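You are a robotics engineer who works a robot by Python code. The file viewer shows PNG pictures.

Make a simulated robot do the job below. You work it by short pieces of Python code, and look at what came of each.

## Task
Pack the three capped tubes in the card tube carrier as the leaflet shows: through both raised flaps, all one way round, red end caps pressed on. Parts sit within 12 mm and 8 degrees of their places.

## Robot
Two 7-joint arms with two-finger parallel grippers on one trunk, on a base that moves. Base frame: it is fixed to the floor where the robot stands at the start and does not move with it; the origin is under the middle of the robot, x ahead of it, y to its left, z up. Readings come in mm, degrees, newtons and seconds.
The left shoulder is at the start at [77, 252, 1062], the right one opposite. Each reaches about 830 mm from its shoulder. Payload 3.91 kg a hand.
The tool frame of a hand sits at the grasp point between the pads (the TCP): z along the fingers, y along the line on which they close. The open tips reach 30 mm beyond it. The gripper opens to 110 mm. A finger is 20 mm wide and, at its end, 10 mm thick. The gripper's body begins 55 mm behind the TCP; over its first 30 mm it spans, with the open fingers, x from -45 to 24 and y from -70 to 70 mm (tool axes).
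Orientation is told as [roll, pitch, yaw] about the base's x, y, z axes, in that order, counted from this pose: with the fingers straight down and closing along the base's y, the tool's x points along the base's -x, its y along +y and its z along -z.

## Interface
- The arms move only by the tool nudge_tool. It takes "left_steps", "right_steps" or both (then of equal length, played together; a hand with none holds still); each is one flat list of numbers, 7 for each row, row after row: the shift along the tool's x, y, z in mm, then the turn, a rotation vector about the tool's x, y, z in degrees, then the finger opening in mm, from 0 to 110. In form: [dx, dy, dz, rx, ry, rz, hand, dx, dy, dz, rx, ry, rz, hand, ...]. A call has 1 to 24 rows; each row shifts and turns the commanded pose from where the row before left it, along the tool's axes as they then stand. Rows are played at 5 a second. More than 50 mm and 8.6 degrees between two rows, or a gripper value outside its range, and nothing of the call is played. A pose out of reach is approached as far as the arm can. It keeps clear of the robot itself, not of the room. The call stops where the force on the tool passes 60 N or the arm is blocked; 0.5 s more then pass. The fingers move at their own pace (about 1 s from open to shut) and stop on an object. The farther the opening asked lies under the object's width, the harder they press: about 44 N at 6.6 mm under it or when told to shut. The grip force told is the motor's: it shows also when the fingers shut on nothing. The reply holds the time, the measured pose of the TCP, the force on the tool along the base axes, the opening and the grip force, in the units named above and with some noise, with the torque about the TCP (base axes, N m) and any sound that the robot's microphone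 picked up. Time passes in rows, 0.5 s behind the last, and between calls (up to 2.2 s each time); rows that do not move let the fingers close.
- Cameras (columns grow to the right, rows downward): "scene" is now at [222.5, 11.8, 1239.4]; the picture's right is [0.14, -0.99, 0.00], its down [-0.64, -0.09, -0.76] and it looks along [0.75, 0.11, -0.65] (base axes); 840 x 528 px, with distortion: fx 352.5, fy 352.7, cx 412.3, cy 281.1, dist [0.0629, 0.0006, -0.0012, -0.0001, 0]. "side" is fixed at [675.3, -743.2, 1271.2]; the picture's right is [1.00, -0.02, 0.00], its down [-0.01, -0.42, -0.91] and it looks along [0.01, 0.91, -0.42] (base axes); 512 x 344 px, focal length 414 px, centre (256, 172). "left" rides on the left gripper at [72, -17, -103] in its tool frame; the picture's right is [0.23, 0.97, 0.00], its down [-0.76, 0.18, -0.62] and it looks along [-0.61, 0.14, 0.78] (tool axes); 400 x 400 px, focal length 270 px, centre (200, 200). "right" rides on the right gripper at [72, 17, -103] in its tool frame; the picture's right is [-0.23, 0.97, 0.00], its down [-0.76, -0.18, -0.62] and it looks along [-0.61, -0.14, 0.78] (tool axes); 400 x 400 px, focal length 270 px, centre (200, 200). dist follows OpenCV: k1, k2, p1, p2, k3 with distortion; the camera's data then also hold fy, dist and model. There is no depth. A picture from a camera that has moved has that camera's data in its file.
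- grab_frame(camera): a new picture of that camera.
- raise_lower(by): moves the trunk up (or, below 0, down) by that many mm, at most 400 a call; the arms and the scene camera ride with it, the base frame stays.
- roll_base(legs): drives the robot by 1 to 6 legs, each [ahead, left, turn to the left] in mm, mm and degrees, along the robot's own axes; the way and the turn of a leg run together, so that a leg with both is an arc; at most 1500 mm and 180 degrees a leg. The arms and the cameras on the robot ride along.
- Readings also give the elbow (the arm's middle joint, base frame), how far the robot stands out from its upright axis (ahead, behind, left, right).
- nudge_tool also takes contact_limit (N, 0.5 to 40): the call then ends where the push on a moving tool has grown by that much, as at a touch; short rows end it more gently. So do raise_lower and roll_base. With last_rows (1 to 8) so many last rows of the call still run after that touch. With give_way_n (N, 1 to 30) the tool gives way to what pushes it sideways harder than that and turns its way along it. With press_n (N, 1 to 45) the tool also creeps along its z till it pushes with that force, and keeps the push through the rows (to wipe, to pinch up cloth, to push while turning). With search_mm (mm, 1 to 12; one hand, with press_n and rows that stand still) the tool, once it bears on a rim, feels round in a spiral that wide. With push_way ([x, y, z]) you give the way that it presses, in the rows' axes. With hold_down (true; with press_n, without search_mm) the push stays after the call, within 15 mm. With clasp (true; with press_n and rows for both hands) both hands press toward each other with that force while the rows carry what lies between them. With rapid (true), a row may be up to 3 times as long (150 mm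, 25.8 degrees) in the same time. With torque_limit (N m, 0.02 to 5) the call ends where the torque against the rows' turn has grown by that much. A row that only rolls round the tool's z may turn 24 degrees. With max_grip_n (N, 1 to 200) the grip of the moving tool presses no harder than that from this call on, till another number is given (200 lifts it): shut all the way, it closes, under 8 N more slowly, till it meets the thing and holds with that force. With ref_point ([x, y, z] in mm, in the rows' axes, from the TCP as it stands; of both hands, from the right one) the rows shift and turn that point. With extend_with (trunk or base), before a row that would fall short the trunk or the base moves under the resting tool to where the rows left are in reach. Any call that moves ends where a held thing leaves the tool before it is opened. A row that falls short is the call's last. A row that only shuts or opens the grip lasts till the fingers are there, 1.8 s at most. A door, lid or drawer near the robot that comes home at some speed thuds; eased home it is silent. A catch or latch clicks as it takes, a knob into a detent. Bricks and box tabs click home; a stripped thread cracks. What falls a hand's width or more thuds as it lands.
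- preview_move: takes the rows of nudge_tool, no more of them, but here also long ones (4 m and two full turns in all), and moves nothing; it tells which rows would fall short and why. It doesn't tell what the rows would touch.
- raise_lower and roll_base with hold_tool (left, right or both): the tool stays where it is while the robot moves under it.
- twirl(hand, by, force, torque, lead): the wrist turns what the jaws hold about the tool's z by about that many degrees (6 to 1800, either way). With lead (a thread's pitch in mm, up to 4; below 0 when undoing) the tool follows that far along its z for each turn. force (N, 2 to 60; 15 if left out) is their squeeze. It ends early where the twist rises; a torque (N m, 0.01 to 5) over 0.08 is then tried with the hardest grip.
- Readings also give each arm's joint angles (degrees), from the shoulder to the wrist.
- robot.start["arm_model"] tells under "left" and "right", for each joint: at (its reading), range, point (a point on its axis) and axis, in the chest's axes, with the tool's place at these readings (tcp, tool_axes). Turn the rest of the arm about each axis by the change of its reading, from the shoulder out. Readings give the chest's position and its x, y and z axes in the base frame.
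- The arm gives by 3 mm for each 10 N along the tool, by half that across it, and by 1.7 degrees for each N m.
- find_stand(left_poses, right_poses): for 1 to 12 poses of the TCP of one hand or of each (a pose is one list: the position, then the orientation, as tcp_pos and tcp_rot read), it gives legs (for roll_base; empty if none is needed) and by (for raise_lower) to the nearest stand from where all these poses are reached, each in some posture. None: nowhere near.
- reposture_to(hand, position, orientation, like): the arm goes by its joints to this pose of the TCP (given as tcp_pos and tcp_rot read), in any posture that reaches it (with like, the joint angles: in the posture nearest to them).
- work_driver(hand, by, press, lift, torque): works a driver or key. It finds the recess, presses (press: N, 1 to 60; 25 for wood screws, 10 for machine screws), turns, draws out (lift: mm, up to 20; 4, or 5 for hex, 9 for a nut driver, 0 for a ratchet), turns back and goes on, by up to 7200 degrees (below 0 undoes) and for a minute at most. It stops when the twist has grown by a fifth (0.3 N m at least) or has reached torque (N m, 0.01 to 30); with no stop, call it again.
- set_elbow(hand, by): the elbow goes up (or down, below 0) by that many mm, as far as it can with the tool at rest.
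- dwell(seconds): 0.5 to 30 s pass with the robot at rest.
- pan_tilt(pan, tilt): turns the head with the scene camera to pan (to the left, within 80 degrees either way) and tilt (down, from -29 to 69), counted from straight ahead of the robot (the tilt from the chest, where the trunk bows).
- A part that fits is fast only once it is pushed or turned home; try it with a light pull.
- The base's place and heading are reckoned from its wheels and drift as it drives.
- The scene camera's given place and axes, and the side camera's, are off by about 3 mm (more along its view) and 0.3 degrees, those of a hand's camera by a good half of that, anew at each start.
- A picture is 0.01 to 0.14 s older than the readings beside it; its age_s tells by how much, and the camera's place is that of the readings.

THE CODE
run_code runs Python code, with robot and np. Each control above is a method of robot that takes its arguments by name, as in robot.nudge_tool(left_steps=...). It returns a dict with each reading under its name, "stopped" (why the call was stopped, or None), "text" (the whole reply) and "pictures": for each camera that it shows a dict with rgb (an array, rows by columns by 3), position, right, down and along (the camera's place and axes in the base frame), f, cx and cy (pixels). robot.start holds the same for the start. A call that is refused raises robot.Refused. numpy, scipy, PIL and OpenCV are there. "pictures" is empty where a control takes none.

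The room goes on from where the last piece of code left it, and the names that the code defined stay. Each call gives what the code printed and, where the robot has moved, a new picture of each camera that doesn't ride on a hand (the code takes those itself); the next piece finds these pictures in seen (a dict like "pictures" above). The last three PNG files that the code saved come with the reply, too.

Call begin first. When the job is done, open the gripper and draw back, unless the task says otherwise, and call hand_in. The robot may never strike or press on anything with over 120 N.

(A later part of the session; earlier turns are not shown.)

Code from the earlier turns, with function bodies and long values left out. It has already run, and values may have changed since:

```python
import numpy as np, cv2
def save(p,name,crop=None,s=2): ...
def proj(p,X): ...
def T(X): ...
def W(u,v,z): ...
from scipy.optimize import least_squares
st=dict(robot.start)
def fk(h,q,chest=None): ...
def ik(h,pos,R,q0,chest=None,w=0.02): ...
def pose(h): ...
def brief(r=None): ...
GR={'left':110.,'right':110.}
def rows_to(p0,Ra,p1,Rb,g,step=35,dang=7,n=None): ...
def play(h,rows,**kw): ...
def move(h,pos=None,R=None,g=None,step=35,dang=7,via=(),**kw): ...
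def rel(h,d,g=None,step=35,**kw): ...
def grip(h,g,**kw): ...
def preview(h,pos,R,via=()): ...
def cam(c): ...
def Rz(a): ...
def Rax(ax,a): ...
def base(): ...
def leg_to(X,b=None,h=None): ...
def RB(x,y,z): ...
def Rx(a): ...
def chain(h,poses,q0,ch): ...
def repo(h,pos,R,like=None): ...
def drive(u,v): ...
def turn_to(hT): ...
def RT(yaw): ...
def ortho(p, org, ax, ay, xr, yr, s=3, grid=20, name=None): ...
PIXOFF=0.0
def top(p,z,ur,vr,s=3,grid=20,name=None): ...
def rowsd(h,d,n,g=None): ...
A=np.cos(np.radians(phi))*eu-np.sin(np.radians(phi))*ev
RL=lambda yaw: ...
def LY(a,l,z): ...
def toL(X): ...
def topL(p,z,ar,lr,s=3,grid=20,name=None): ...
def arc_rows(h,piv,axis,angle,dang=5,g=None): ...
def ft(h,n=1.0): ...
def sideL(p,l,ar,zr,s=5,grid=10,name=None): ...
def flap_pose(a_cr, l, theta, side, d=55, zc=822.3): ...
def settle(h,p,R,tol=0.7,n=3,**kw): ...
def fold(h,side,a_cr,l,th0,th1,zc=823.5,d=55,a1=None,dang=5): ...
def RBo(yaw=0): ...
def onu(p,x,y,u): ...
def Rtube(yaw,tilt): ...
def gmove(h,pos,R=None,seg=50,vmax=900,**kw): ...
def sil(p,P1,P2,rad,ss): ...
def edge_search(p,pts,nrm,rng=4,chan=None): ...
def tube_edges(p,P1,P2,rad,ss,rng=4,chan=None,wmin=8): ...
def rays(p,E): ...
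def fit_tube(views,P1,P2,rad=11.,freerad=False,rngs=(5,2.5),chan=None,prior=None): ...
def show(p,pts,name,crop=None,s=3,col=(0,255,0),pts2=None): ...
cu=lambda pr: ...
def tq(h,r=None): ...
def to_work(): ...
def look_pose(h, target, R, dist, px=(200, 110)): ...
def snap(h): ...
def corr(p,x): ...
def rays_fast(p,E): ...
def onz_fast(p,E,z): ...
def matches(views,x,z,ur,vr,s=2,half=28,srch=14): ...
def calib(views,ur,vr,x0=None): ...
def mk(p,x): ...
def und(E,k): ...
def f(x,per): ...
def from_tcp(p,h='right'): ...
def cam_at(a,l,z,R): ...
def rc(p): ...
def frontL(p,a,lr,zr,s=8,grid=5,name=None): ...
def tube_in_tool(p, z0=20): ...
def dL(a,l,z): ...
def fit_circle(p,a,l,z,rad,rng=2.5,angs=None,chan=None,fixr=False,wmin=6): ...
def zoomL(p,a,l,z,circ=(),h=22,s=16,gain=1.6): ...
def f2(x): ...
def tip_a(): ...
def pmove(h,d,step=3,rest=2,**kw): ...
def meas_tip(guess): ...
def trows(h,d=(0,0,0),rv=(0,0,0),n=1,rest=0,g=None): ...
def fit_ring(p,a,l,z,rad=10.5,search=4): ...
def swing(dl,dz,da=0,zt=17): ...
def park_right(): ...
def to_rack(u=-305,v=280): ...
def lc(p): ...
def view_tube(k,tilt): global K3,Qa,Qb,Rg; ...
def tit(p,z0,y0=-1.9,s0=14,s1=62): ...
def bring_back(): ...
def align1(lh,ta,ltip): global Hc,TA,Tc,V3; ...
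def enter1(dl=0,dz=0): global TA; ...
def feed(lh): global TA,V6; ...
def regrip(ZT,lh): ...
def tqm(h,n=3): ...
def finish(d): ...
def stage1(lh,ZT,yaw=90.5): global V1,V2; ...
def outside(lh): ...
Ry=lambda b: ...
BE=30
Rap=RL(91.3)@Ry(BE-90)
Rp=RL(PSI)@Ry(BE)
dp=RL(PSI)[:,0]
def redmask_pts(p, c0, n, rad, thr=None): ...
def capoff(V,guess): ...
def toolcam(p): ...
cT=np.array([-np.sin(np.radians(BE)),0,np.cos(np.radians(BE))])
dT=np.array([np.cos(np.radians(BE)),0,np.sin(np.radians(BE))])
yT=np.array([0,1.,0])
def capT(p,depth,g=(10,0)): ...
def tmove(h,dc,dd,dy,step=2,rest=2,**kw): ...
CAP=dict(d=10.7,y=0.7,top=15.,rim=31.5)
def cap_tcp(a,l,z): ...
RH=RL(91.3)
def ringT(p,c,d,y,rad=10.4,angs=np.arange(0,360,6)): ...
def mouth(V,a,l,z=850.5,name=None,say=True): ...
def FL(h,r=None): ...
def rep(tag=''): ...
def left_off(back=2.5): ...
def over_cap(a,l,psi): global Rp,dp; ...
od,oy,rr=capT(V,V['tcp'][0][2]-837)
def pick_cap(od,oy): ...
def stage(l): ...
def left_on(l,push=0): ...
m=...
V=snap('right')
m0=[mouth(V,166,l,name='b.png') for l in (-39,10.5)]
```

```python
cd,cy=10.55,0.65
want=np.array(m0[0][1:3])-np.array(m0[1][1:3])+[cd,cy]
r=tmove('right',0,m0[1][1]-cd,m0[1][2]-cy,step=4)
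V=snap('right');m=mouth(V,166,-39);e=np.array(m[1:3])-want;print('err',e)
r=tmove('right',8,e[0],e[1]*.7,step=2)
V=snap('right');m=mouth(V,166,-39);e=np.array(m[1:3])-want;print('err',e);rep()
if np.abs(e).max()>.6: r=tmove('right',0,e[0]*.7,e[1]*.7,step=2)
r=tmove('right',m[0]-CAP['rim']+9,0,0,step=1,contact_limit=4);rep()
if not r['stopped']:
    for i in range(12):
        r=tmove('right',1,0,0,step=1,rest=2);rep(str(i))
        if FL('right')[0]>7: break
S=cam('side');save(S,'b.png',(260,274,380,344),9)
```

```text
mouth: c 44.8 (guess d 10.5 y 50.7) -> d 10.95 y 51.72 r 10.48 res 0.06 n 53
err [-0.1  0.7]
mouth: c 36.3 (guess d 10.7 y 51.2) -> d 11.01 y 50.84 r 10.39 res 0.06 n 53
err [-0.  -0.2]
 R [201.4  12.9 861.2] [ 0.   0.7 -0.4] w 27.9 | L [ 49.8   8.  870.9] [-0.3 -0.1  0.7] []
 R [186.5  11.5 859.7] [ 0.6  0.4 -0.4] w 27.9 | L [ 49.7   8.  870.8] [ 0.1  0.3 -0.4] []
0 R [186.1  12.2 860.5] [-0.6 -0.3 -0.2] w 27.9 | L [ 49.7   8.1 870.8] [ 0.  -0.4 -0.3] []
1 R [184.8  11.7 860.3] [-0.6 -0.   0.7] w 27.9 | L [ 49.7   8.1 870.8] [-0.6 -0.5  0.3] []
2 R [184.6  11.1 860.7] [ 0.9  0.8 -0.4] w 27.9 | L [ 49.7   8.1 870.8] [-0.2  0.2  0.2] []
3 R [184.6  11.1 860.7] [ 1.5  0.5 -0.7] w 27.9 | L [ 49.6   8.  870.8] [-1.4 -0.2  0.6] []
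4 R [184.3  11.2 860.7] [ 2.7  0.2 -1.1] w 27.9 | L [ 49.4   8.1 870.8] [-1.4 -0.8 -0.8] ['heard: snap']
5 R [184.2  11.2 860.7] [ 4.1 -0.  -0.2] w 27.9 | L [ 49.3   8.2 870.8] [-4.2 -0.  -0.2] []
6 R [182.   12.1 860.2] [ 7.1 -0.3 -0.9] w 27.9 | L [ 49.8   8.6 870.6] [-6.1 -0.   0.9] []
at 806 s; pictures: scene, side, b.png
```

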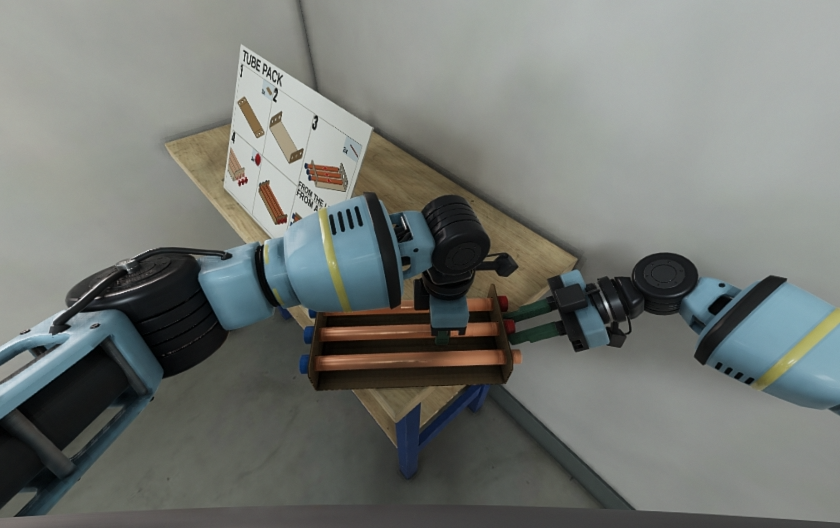

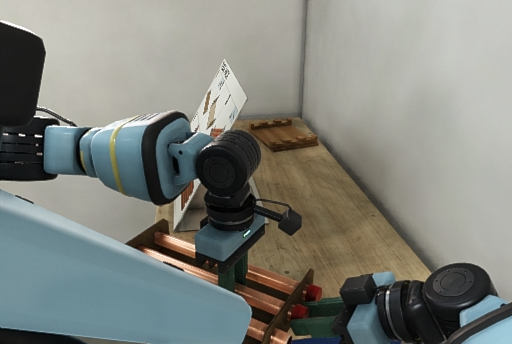

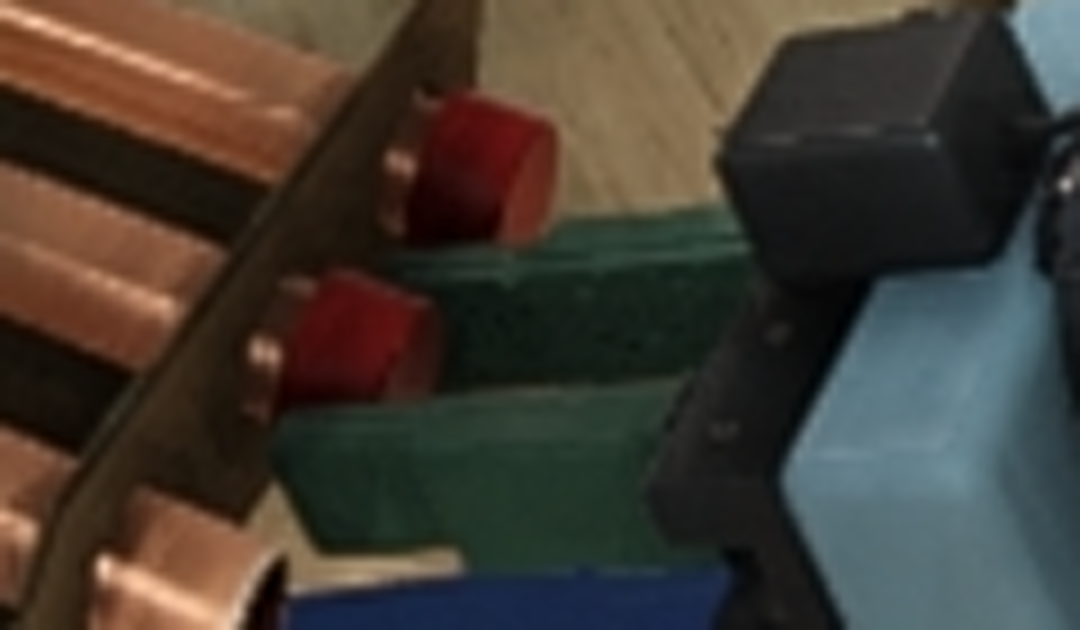

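```python
def pull_release():
    r=tmove('right',-3,0,0,step=1);rep()
    r=tmove('right',-4,0,0,step=1);F,M=ft('right');F2,M=ft('left')
    r=tmove('right',3,0,0,step=1);rep()
    assert F@A<-1.2
    GR['right']=31;r=play('right',trows('right',rest=3));GR['right']=35;r=play('right',trows('right',rest=2));rep()
    r=tmove('right',-35,0,0,step=6)
pull_release()
S=cam('side');save(S,'b.png',(260,274,380,344),9)
left_off(2)
V=over_cap(-36,131,195)
od,oy,rr=capT(V,V['tcp'][0][2]-837);brief()
```

```text
R [182.5  12.1 860.1] [ 1.2 -1.1 -0.1] w 27.9 | L [ 50.4   8.6 870.6] [-3.6  0.3  0.2] []
F(A,L,z) [-3.5 -1.4 -0.8] M [0.001, -0.058, -0.02] pos [186.   12.1 860.6] w 27.9
F(A,L,z) [3.1 0.4 0.2] M [-0.02, 0.07, 0.06] pos [ 51.8   7.4 870.7] w 20.8
 R [184.6  11.1 860.2] [ 1.5  0.4 -0.1] w 27.9 | L [ 50.5   8.6 871.4] [-1.3 -0.6  0.6] []
 R [184.3  11.1 861. ] [-0.2 -1.2 -0.1] w 35.0 | L [ 50.7   8.6 871.4] [-0.8  0.7  0.6] []
every row is in reach
cap in tool: d 9.99 y 0.15 r 14.08 res 0.09 n 60
t 831.0 stopped None base [346.9, -615.3, 57.2]
  left pos [363.0, -169.5, 1029.7] T [-138.4  148.7 1029.7] rot [-0.1, -0.1, 128.1] F [0.2, 0.4, 0.0] w 32.6 0.1 q [ 110   56  -75  128   95 -100  144] elb [-425.6  244.3 1161.5]
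  right pos [636.2, -103.9, 893.6] T [141.3 175.7 893.6] rot [0.0, 30.0, -107.1] F [0.6, -0.6, -0.1] w 43.7 0.0 q [  96    9  -85   81   47  -73 -120] elb [ 233.8 -187.7 1069.2]
at 831 s; pictures: scene, side, b.png, a.png
```

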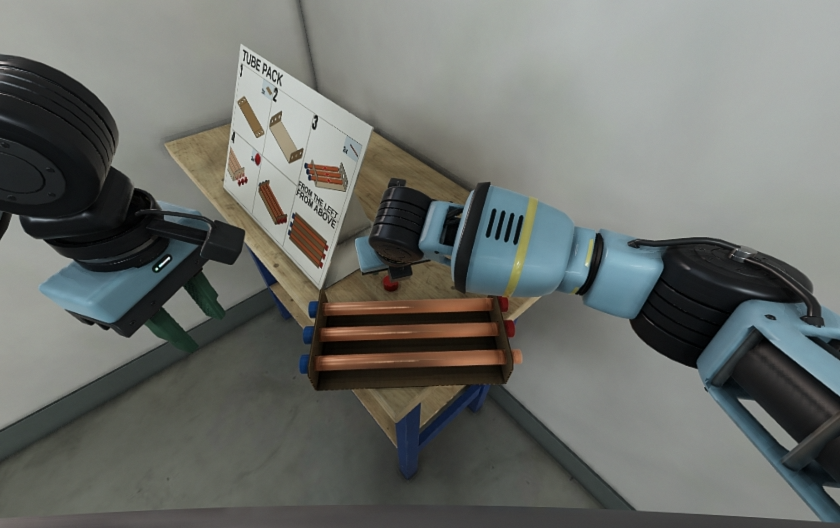

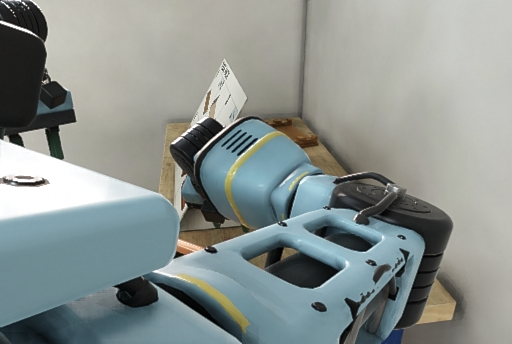

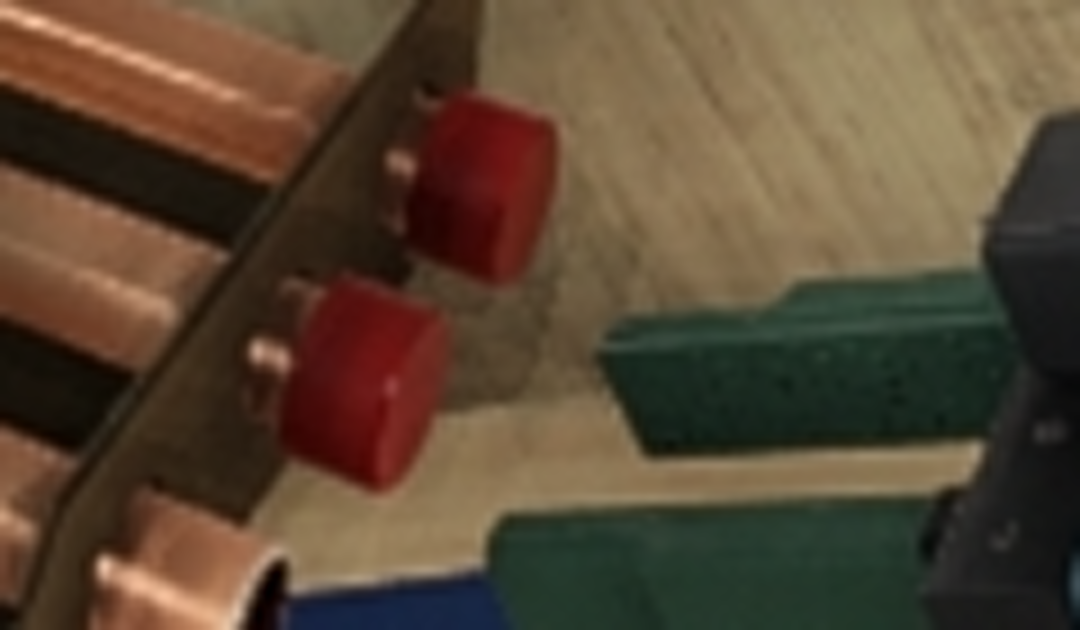

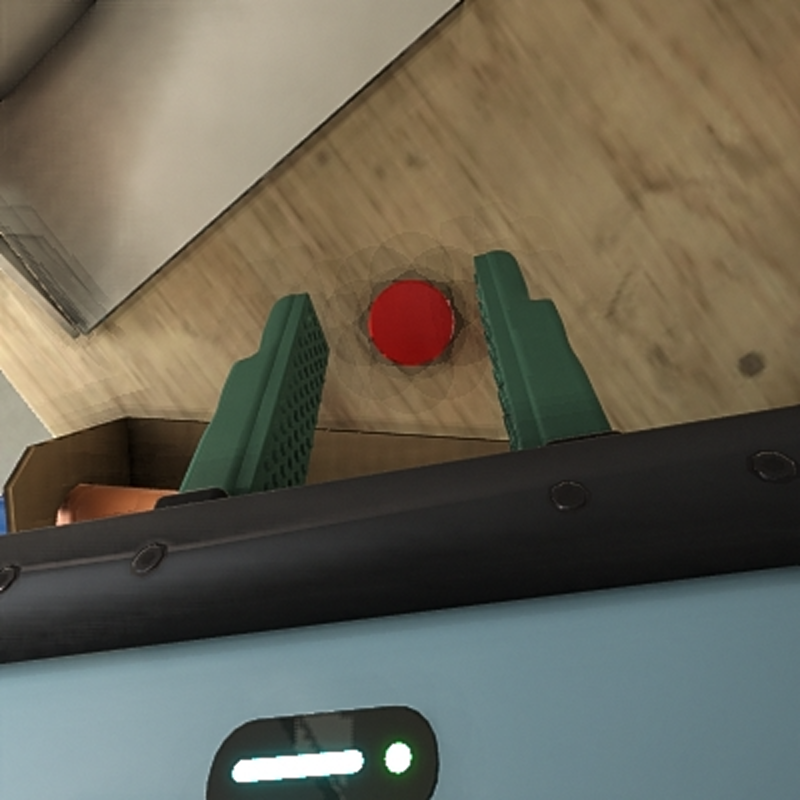

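```python
pick_cap(od,oy)
```

```text
cap in tool: d 10.04 y 0.08 r 13.95 res 0.10 n 60
STOP stopped in row 11 (right hand): the force on the tool changed by as much as was asked; the commanded pose now lies on the row's line, as far along as the tool got
[-33.4 119.9 850.6] [-1.0, 0.4, 0.9]
cap in tool: d 9.87 y -0.61 r 13.96 res 0.07 n 60
cap in tool: d 10.35 y 1.32 r 14.02 res 0.08 n 60
[0.0, 30.0, -107.1]
27.6 33.9 ([-0.02, -0.0, -0.03], [-0.2, -0.5, 0.3])
cap in tool: d 10.41 y 0.46 r 13.76 res 0.13 n 60
27.6 34.7
at 843 s; pictures: scene, side, a.png
```

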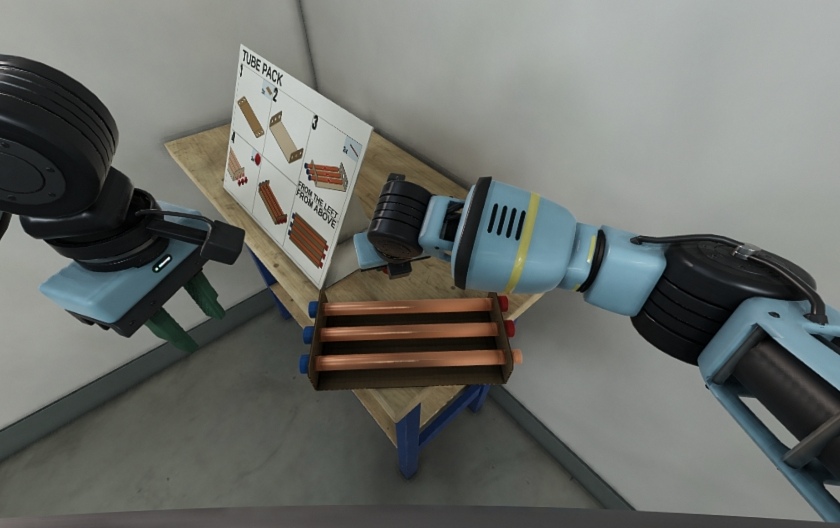

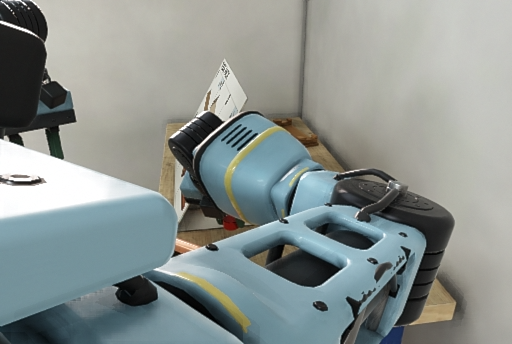

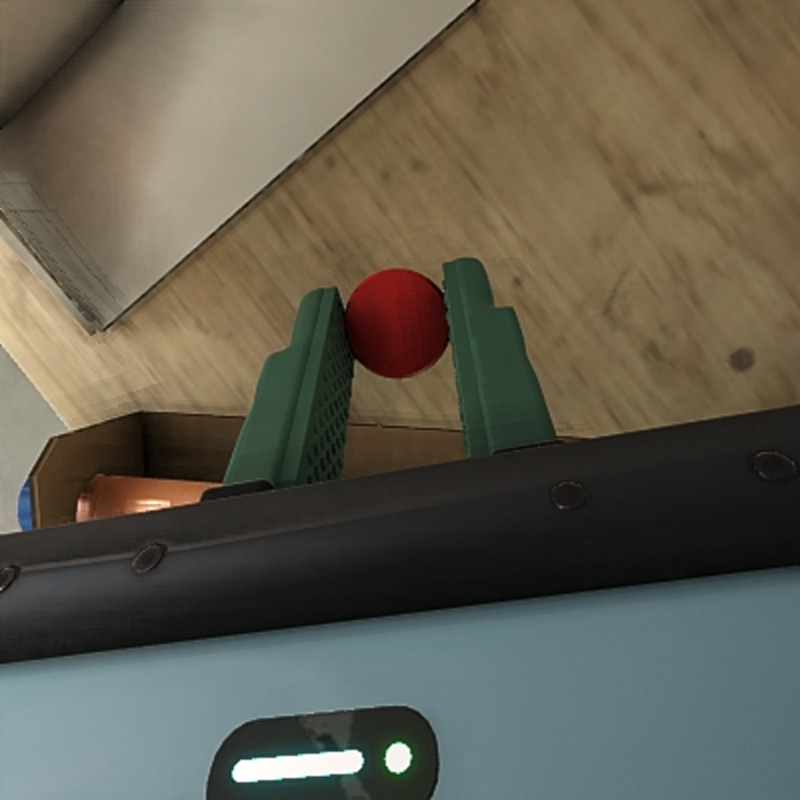

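```python
stage(-39)
print(preview('left',LY(50,-42,870),RH,via=[(LY(-60,-30,1000),RH),(LY(50,-42,970),RH)]))
left_on(-42);brief()
V=snap('right');capT(V,15)
m=mouth(V,166,-39)
r=tmove('right',m[0]-CAP['rim']-12,m[1]-CAP['d']-29,m[2]-CAP['y'],step=5)
V=snap('right');save(V,'a.png')
mm=mouth(V,166,-39,name='b.png')
def refcap(V,a,l):
    P,R=V['tcp'];X=R.T@(LY(a,l,850.5)-P);return capT(V,X@cT,(X@dT,X@yT))
rc0=[refcap(V,166,l) for l in (10.5,60)]
capT(V,15);print(toL(pose('right')[0]),st['right_tcp_rot'])
```

```text
every row is in reach
every row is in reach
tube in tool: y 0.1 -0.3 z 64.5 64.5 res 0.04
tube in tool: y -0.5 -0.8 z 18.9 18.9 res 0.04
[ 48.8 -42.  870.6] ([0.02, -0.03, -0.04], [-0.3, -1.0, -0.4])
20.5 44.8 ([-0.01, -0.01, -0.05], [-0.6, -0.1, 0.8])
t 859.8 stopped None base [346.9, -615.3, 57.2]
  left pos [620.9, -285.8, 869.1] T [100.8  -2.3 869.1] rot [-0.1, 0.1, 149.1] F [-0.5, 0.4, -0.8] w 20.5 44.8 q [ 137  -10 -134   92  120  -45  173] elb [-104.7   95.6 1267.4]
  right pos [781.4, -380.3, 894.5] T [ 246.6 -118.2  894.5] rot [0.3, -60.3, 149.1] F [-0.3, 0.2, 0.1] w 27.6 34.5 q [ 65  65 -57 103 129 -58 -82] elb [ 307.5 -517.4 1048. ]
cap in tool: d 10.66 y 0.56 r 13.84 res 0.16 n 60
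mouth: c 69.6 (guess d 44.4 y -0.2) -> d 44.14 y -0.54 r 10.50 res 0.05 n 54
mouth: c 44.0 (guess d 38.5 y 2.1) -> d 39.09 y 2.50 r 10.43 res 0.06 n 54
cap in tool: d 37.93 y -45.88 r 15.49 res 0.46 n 58
cap in tool: d 39.10 y -95.16 r 14.60 res 0.32 n 49
cap in tool: d 10.67 y 0.55 r 13.88 res 0.18 n 59
[210.2 -35.7 888.8] [0.3, -60.3, 149.1]
at 863 s; pictures: scene, side, a.png, b.png
```

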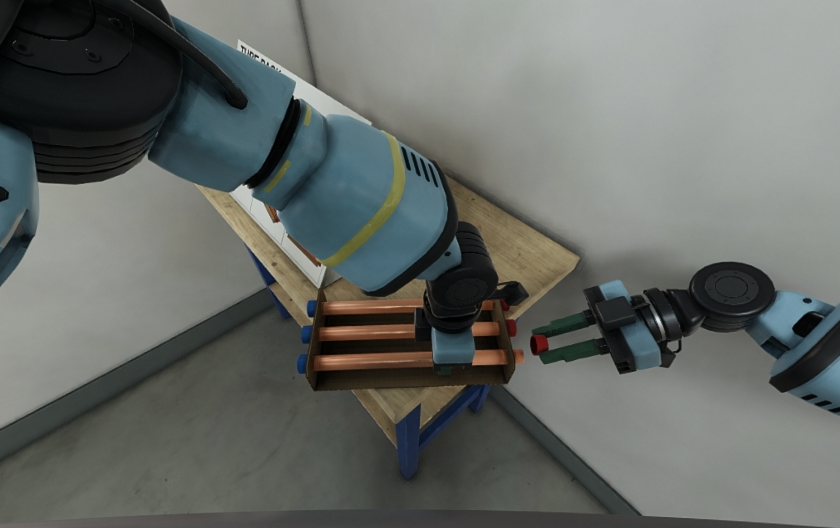

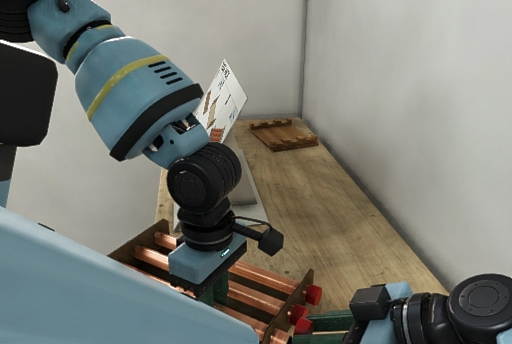

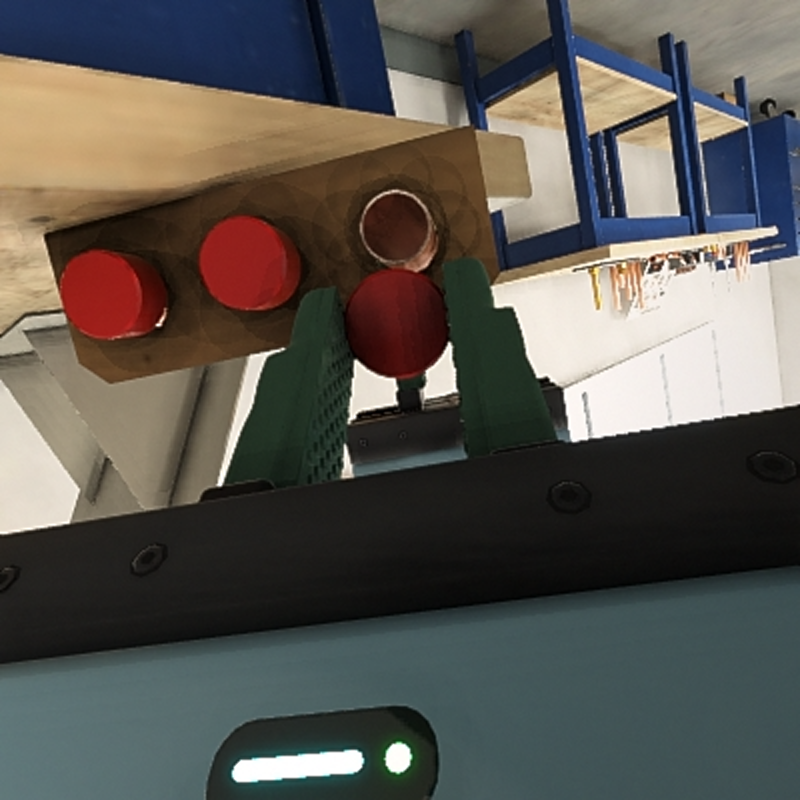

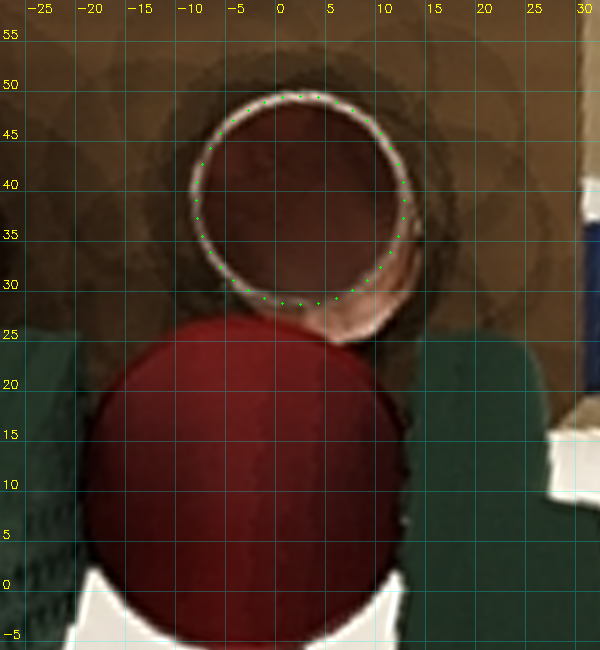

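```python
def arcT(V,a,l,rad=14.0,span=65):
    P,R=V['tcp'];X=R.T@(LY(a,l,850.5)-P);c=X@cT;x=np.array([X@dT,X@yT]);q=toolcam(V)
    im=V['rgb'].astype(np.float32);ch=im[...,0]-1.6*im[...,1]
    for it in range(3):
        Q=[]
        for t in np.radians(np.arange(-90-span-10,-90+span+11,4)):
            e=np.array([np.cos(t),np.sin(t)]);rs=np.arange(rad-4,rad+4,.05);P2=x+rs[:,None]*e
            uv=(proj(q,c*cT+P2[:,:1]*dT+P2[:,1:]*yT)-PIXOFF).astype(np.float32)
            v=cv2.remap(ch,uv[None,:,0],uv[None,:,1],cv2.INTER_LINEAR)[0];hi,lo=np.median(v[:20]),np.median(v[-20:])
            if hi-lo>25: Q.append(P2[np.where(v>(hi+lo)/2)[0].max()])
        Q=np.array(Q);s=least_squares(lambda y:np.linalg.norm(Q-y,axis=1)-rad,x,loss='soft_l1',f_scale=.2);x=s.x
    print('arc c %.1f d %.2f y %.2f res %.2f n %d'%(c,*x,np.median(np.abs(s.fun)),len(Q)));return c,x
c0,x0=arcT(V,166.5,10.5)
cd,cy=10.55,0.55
want=x0-np.array(mm[1:3])+[cd,cy]
r=tmove('right',0,mm[1]-cd,mm[2]-cy,step=4)
V=snap('right');c1,x1=arcT(V,166.5,10.5);e=x1-want;print('err',e)
r=tmove('right',8,e[0]*.8,e[1]*.7,step=2)
V=snap('right');c1,x1=arcT(V,166.5,10.5);e=x1-want;print('err',e);rep();save(V,'a.png')
```

```text
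arc c 42.4 d 38.50 y -47.04 res 0.05 n 38
arc c 42.7 d 11.64 y -49.83 res 0.10 n 38
err [ 1.7 -0.8]
arc c 34.2 d 10.04 y -48.87 res 0.15 n 38
err [0.1 0.1]
 R [201.9 -37.3 860.3] [-0.  -0.9  0.1] w 27.6 | L [ 49.7 -42.3 869.1] [0.4 0.3 0.5] []
at 867 s; pictures: scene, side, a.png
```

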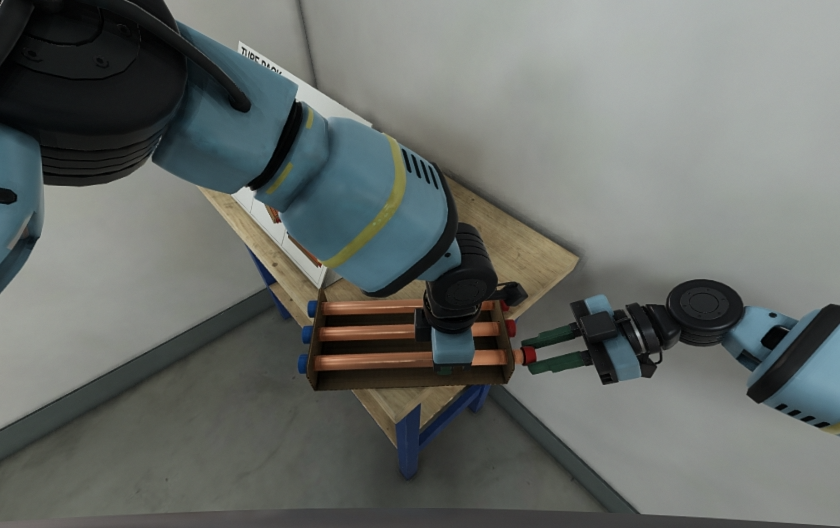

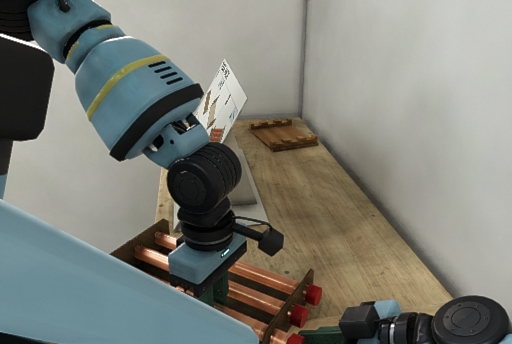

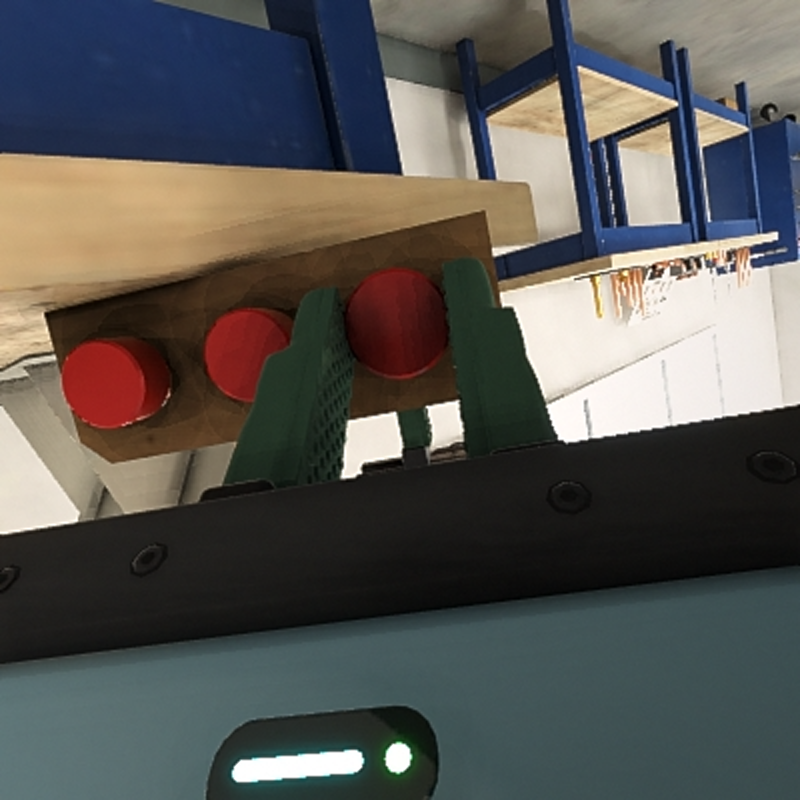

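```python
r=tmove('right',13,0,0,step=1,contact_limit=4);rep()
if not r['stopped']:
    for i in range(12):
        r=tmove('right',1,0,0,step=1,rest=2);rep(str(i))
        if FL('right')[0]>7: break
S=cam('scene');save(S,'b.png',(470,290,590,390),8)
```

```text
R [187.7 -37.1 860.8] [ 0.1 -0.5  0.6] w 27.6 | L [ 49.6 -42.2 869.1] [-0.4 -0.1  0.9] []
0 R [187.  -38.8 860.7] [0.1 0.6 0.4] w 27.6 | L [ 49.7 -42.3 869.1] [-0.8  0.6 -0.7] []
1 R [185.8 -37.4 860. ] [-0.2 -0.5 -0.2] w 27.6 | L [ 49.7 -42.3 869.1] [-0.1 -0.3  0.6] []
2 R [185.4 -37.3 860. ] [ 2.9 -0.8 -0.4] w 27.6 | L [ 49.5 -42.3 869.1] [-0.5 -0.5 -0.4] []
3 R [184.6 -38.  859.6] [2.3 0.3 0.1] w 27.6 | L [ 49.1 -41.8 869.8] [-2.5 -0.6 -0.1] ['heard: snap']
4 R [184.5 -38.  859.6] [ 4.3 -0.  -1.1] w 27.6 | L [ 49.1 -41.7 869.8] [-3.8  0.8  0.8] []
5 R [184.  -38.  859.6] [ 5.4 -0.1 -0.7] w 27.6 | L [ 48.6 -41.7 869.8] [-5.7 -0.4  1.3] []
6 R [183.3 -38.8 860.1] [ 7.3 -0.2  0.2] w 27.6 | L [ 46.4 -41.8 869.7] [-5.2 -1.   0.8] []
at 875 s; pictures: scene, side, b.png
```

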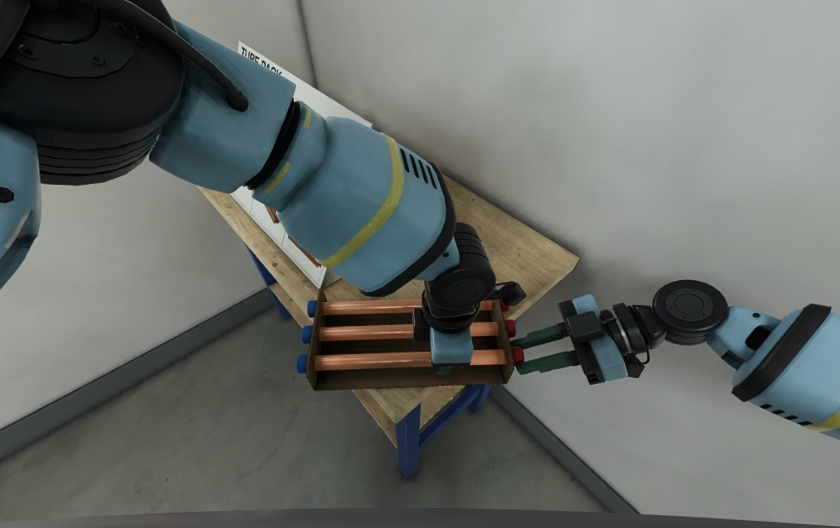

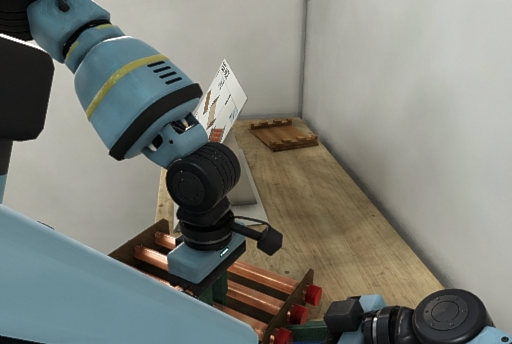

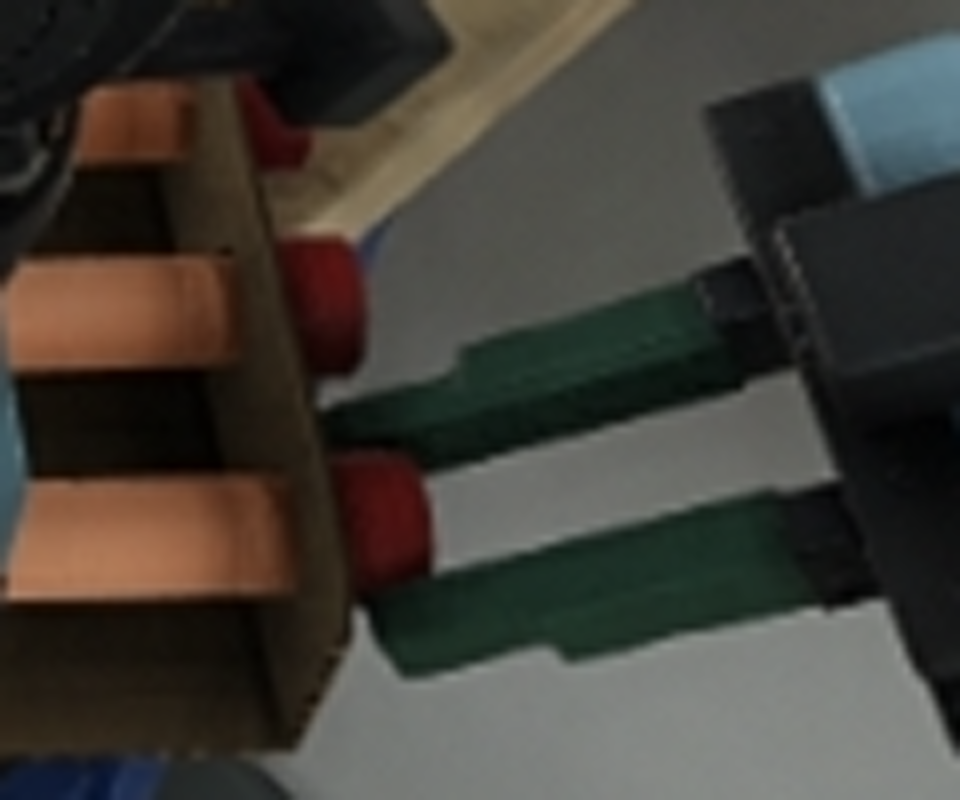

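```python
pull_release()
V=snap('right');save(V,'a.png')
r=play('left',trows('left',(-1.5,0,0),n=2,rest=2),contact_limit=5)
GR['left']=27;r=play('left',trows('left',rest=3));GR['left']=33;r=play('left',trows('left',rest=2))
r=play('left',trows('left',(0,0,-60),n=4,rest=1));brief()
r=move('left',LY(-230,-80,1030),RL(70),via=[(LY(0,-10,990),RL(85))]);brief()
S=cam('scene');save(S,'b.png',(220,240,540,410),4);topL(S,851,(-200,200),(-90,100),3,10,'c.png')
```

```text
R [185.  -38.4 859.9] [ 2.7  0.2 -1.4] w 27.6 | L [ 47.  -41.8 869.7] [-3.5 -0.1  0.1] []
F(A,L,z) [-2.5 -2.5  0.2] M [0.012, -0.075, 0.03] pos [185.6 -37.9 860.7] w 27.6
F(A,L,z) [2.5 1.2 0.2] M [-0.006, 0.067, 0.11] pos [ 50.  -42.2 870.7] w 20.5
 R [185.8 -37.3 861.1] [ 0.9 -1.3  2.1] w 27.6 | L [ 49.3 -41.3 869.1] [-0.5  2.2 -0.6] []
 R [184.4 -37.2 860.3] [0.2 0.5 0.9] w 35.5 | L [ 49.3 -41.6 869.1] [-0.3  0.3  0.7] []
t 889.3 stopped None base [346.9, -615.3, 57.2]
  left pos [619.5, -282.9, 930.4] T [ 99.9   0.7 930.4] rot [-0.2, -0.2, 149.0] F [0.3, -0.6, -0.8] w 32.9 0.0 q [ 143   -7 -130   95  124  -50  170] elb [-127.8   94.3 1305.3]
  right pos [768.2, -371.5, 859.7] T [ 234.8 -107.7  859.7] rot [0.3, -60.1, 149.3] F [1.0, -0.8, 0.3] w 35.5 0.1 q [ 62  61 -58 100 126 -57 -84] elb [ 305.5 -506.7 1030.3]
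t 891.9 stopped None base [347.0, -615.3, 57.2]
  left pos [363.4, -171.0, 1029.7] T [-138.2  147.2 1029.7] rot [0.2, 0.3, 128.4] F [0.1, -0.1, 0.4] w 32.9 0.0 q [ 148   53 -119  129  106  -77  140] elb [-430.8  224.5 1278.3]
  right pos [768.4, -371.9, 859.2] T [ 234.9 -108.1  859.2] rot [0.3, -60.2, 149.2] F [0.7, -0.4, 0.2] w 35.5 0.1 q [ 61  61 -58 100 126 -57 -84] elb [ 303.4 -506.4 1029.6]
at 892 s; pictures: scene, side, a.png, b.png, c.png
```

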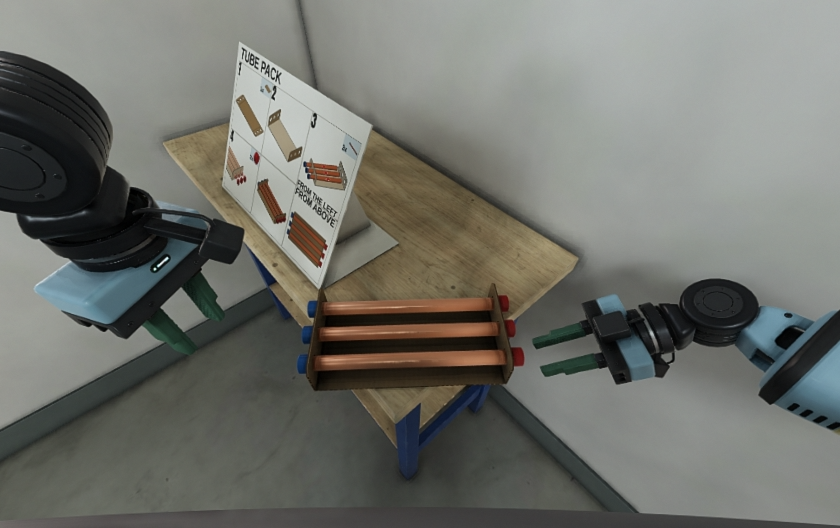

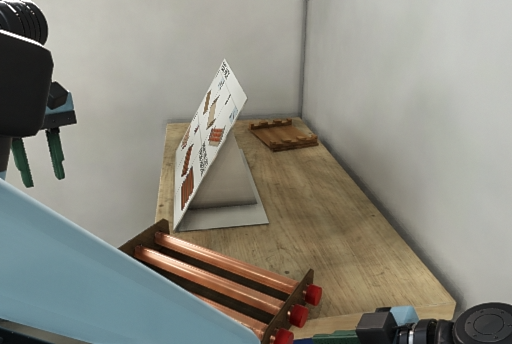

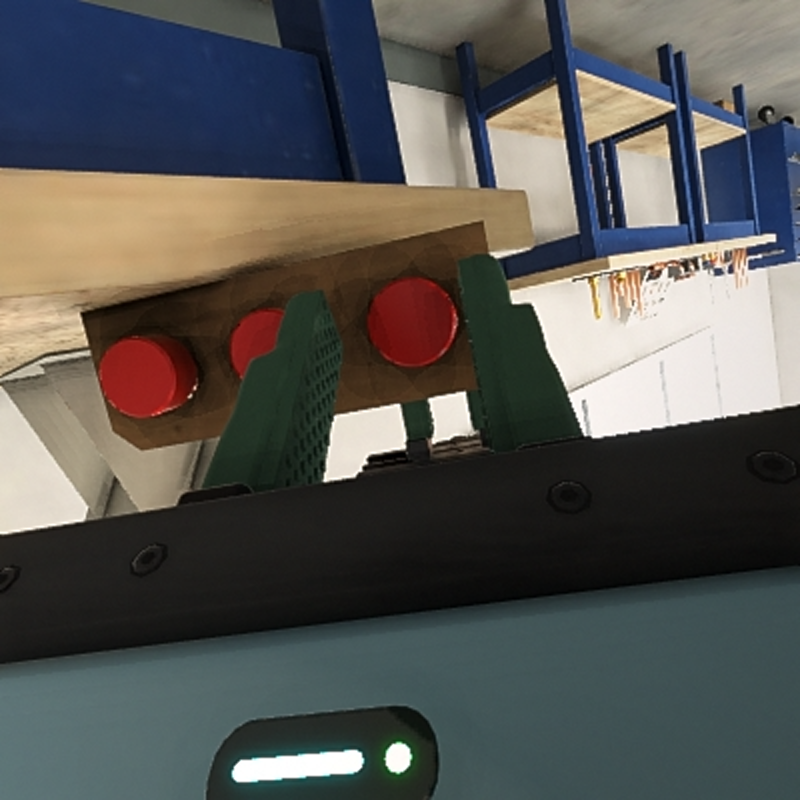

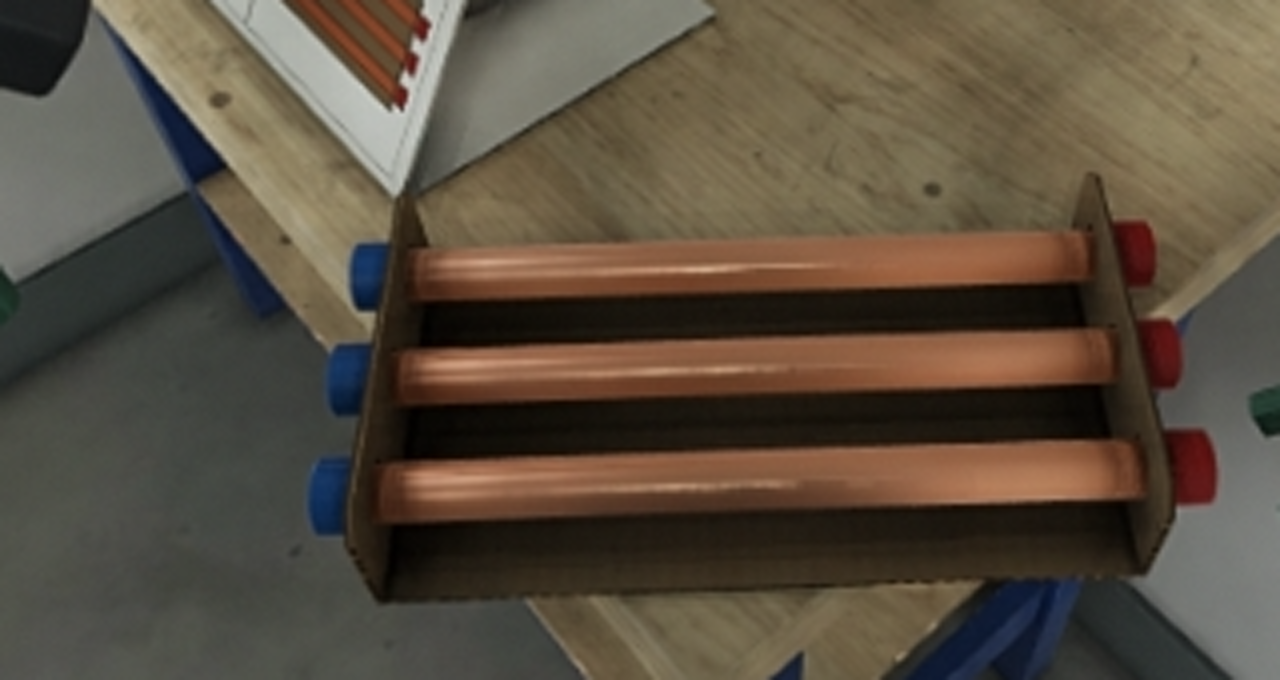

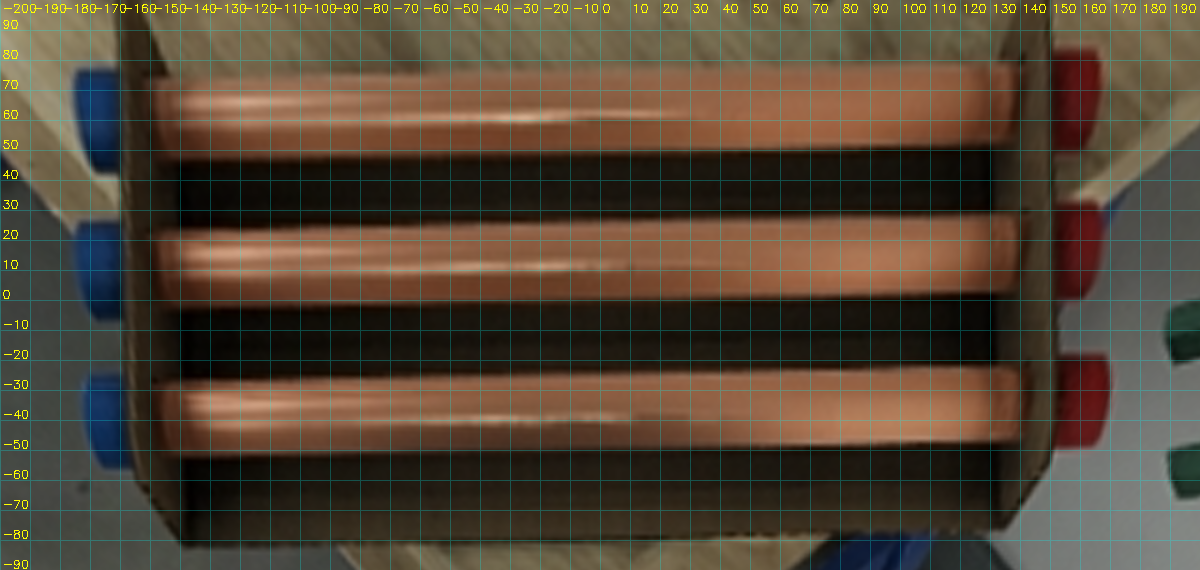

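```python
S=seen['scene'];top(S,821,(-60,500),(-60,420),2,50,'a.png') if True else None
q0=np.array(st['right_joint angles'])
wp=[(93,68,91.5),(180,68,91.5),(270,68,91.5),(307,72,66),(345,75,41),(367,140,41),(367,210,41)]
for lean in (0,15,25):
    q=q0.copy();print('lean',lean)
    for u,v,ps in wp:
        R=RL(ps)@Ry(-lean);p=W(u,v,854)-18*R[:,2]
        q,e=ik('right',p,R,q);print('  ',(u,v,ps),q.round(),round(e,1),'elb',T(fk('right',q)[2][3]).round(),'wr',T(fk('right',q)[2][5]).round())
print(T(np.array(st['chest position'])),T(np.r_[st['robot x, y, heading'][:2],0]),st['stands out'])
```

```text
lean 0
   (93, 68, 91.5) [ 96.  12. -85.  89.  73. -90. -16.] 0.0 elb [ 248. -199. 1068.] wr [  93.   68. 1062.]
   (180, 68, 91.5) [ 98.  18. -84.  82.  75. -89. -29.] 0.0 elb [ 273. -226. 1077.] wr [ 180.   68. 1062.]
   (270, 68, 91.5) [ 99.  21. -83.  71.  76. -87. -43.] 0.0 elb [ 285. -239. 1086.] wr [ 270.   68. 1062.]
   (307, 72, 66) [ 99.  20. -81.  63.  76. -87. -25.] 0.0 elb [ 282. -235. 1087.] wr [ 307.   72. 1062.]
   (345, 75, 41) [ 99.  18. -79.  52.  75. -86.  -9.] 0.0 elb [ 276. -225. 1089.] wr [ 345.   75. 1062.]
   (367, 140, 41) [104.  -3. -80.  11.  77. -79. -28.] 17.3 elb [ 190. -137. 1113.] wr [ 354.  120. 1064.]
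   (367, 210, 41) [104.  -6. -80.  11.  76. -71. -25.] 61.1 elb [ 175. -127. 1114.] wr [ 326.  138. 1065.]
lean 15
   (93, 68, 91.5) [ 90.  19. -79.  95.  73. -80. -21.] 0.0 elb [ 270. -243. 1042.] wr [ 135.   34. 1055.]
   (180, 68, 91.5) [ 91.  25. -76.  86.  78. -80. -34.] 0.0 elb [ 289. -267. 1052.] wr [ 222.   34. 1055.]
   (270, 68, 91.5) [ 93.  27. -74.  73.  82. -81. -50.] 0.0 elb [ 296. -274. 1063.] wr [ 312.   34. 1055.]
   (307, 72, 66) [ 92.  28. -72.  72.  77. -77. -27.] 0.0 elb [ 301. -284. 1062.] wr [ 331.   24. 1055.]
   (345, 75, 41) [ 92.  28. -72.  70.  71. -76.  -4.] 0.0 elb [ 301. -284. 1063.] wr [ 346.   21. 1055.]
   (367, 140, 41) [ 98.  12. -71.  38.  73. -73. -19.] 0.0 elb [ 253. -199. 1082.] wr [ 368.   86. 1055.]
   (367, 210, 41) [102.  -4. -76.  11.  80. -63. -29.] 29.4 elb [ 185. -135. 1108.] wr [ 346.  123. 1054.]
lean 25
   (93, 68, 91.5) [ 86.  24. -75.  97.  76. -73. -25.] 0.0 elb [ 279. -272. 1025.] wr [ 162.   13. 1042.]
   (180, 68, 91.5) [ 87.  28. -72.  87.  82. -74. -40.] 0.0 elb [ 294. -292. 1036.] wr [ 249.   13. 1043.]
   (270, 68, 91.5) [ 89.  29. -69.  72.  87. -77. -56.] 0.0 elb [ 299. -293. 1048.] wr [ 339.   13. 1043.]
   (307, 72, 66) [ 87.  33. -67.  76.  79. -70. -30.] 0.0 elb [ 306. -313. 1045.] wr [ 345.   -7. 1043.]
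   (345, 75, 41) [ 87.  34. -66.  77.  68. -67.  -4.] 0.0 elb [ 307. -319. 1043.] wr [ 346.  -13. 1042.]
   (367, 140, 41) [ 92.  20. -66.  53.  70. -65. -15.] 0.0 elb [ 276. -242. 1057.] wr [ 368.   52. 1042.]
   (367, 210, 41) [101.  -3. -66.  11.  78. -58. -34.] 10.2 elb [ 193. -141. 1101.] wr [ 360.  111. 1042.]
[-190.8 -262.7 1174.1] [-216.2 -290.5    0. ] [495.0, 280.0, 574.0, 607.0]
at 892 s; pictures: a.png
```

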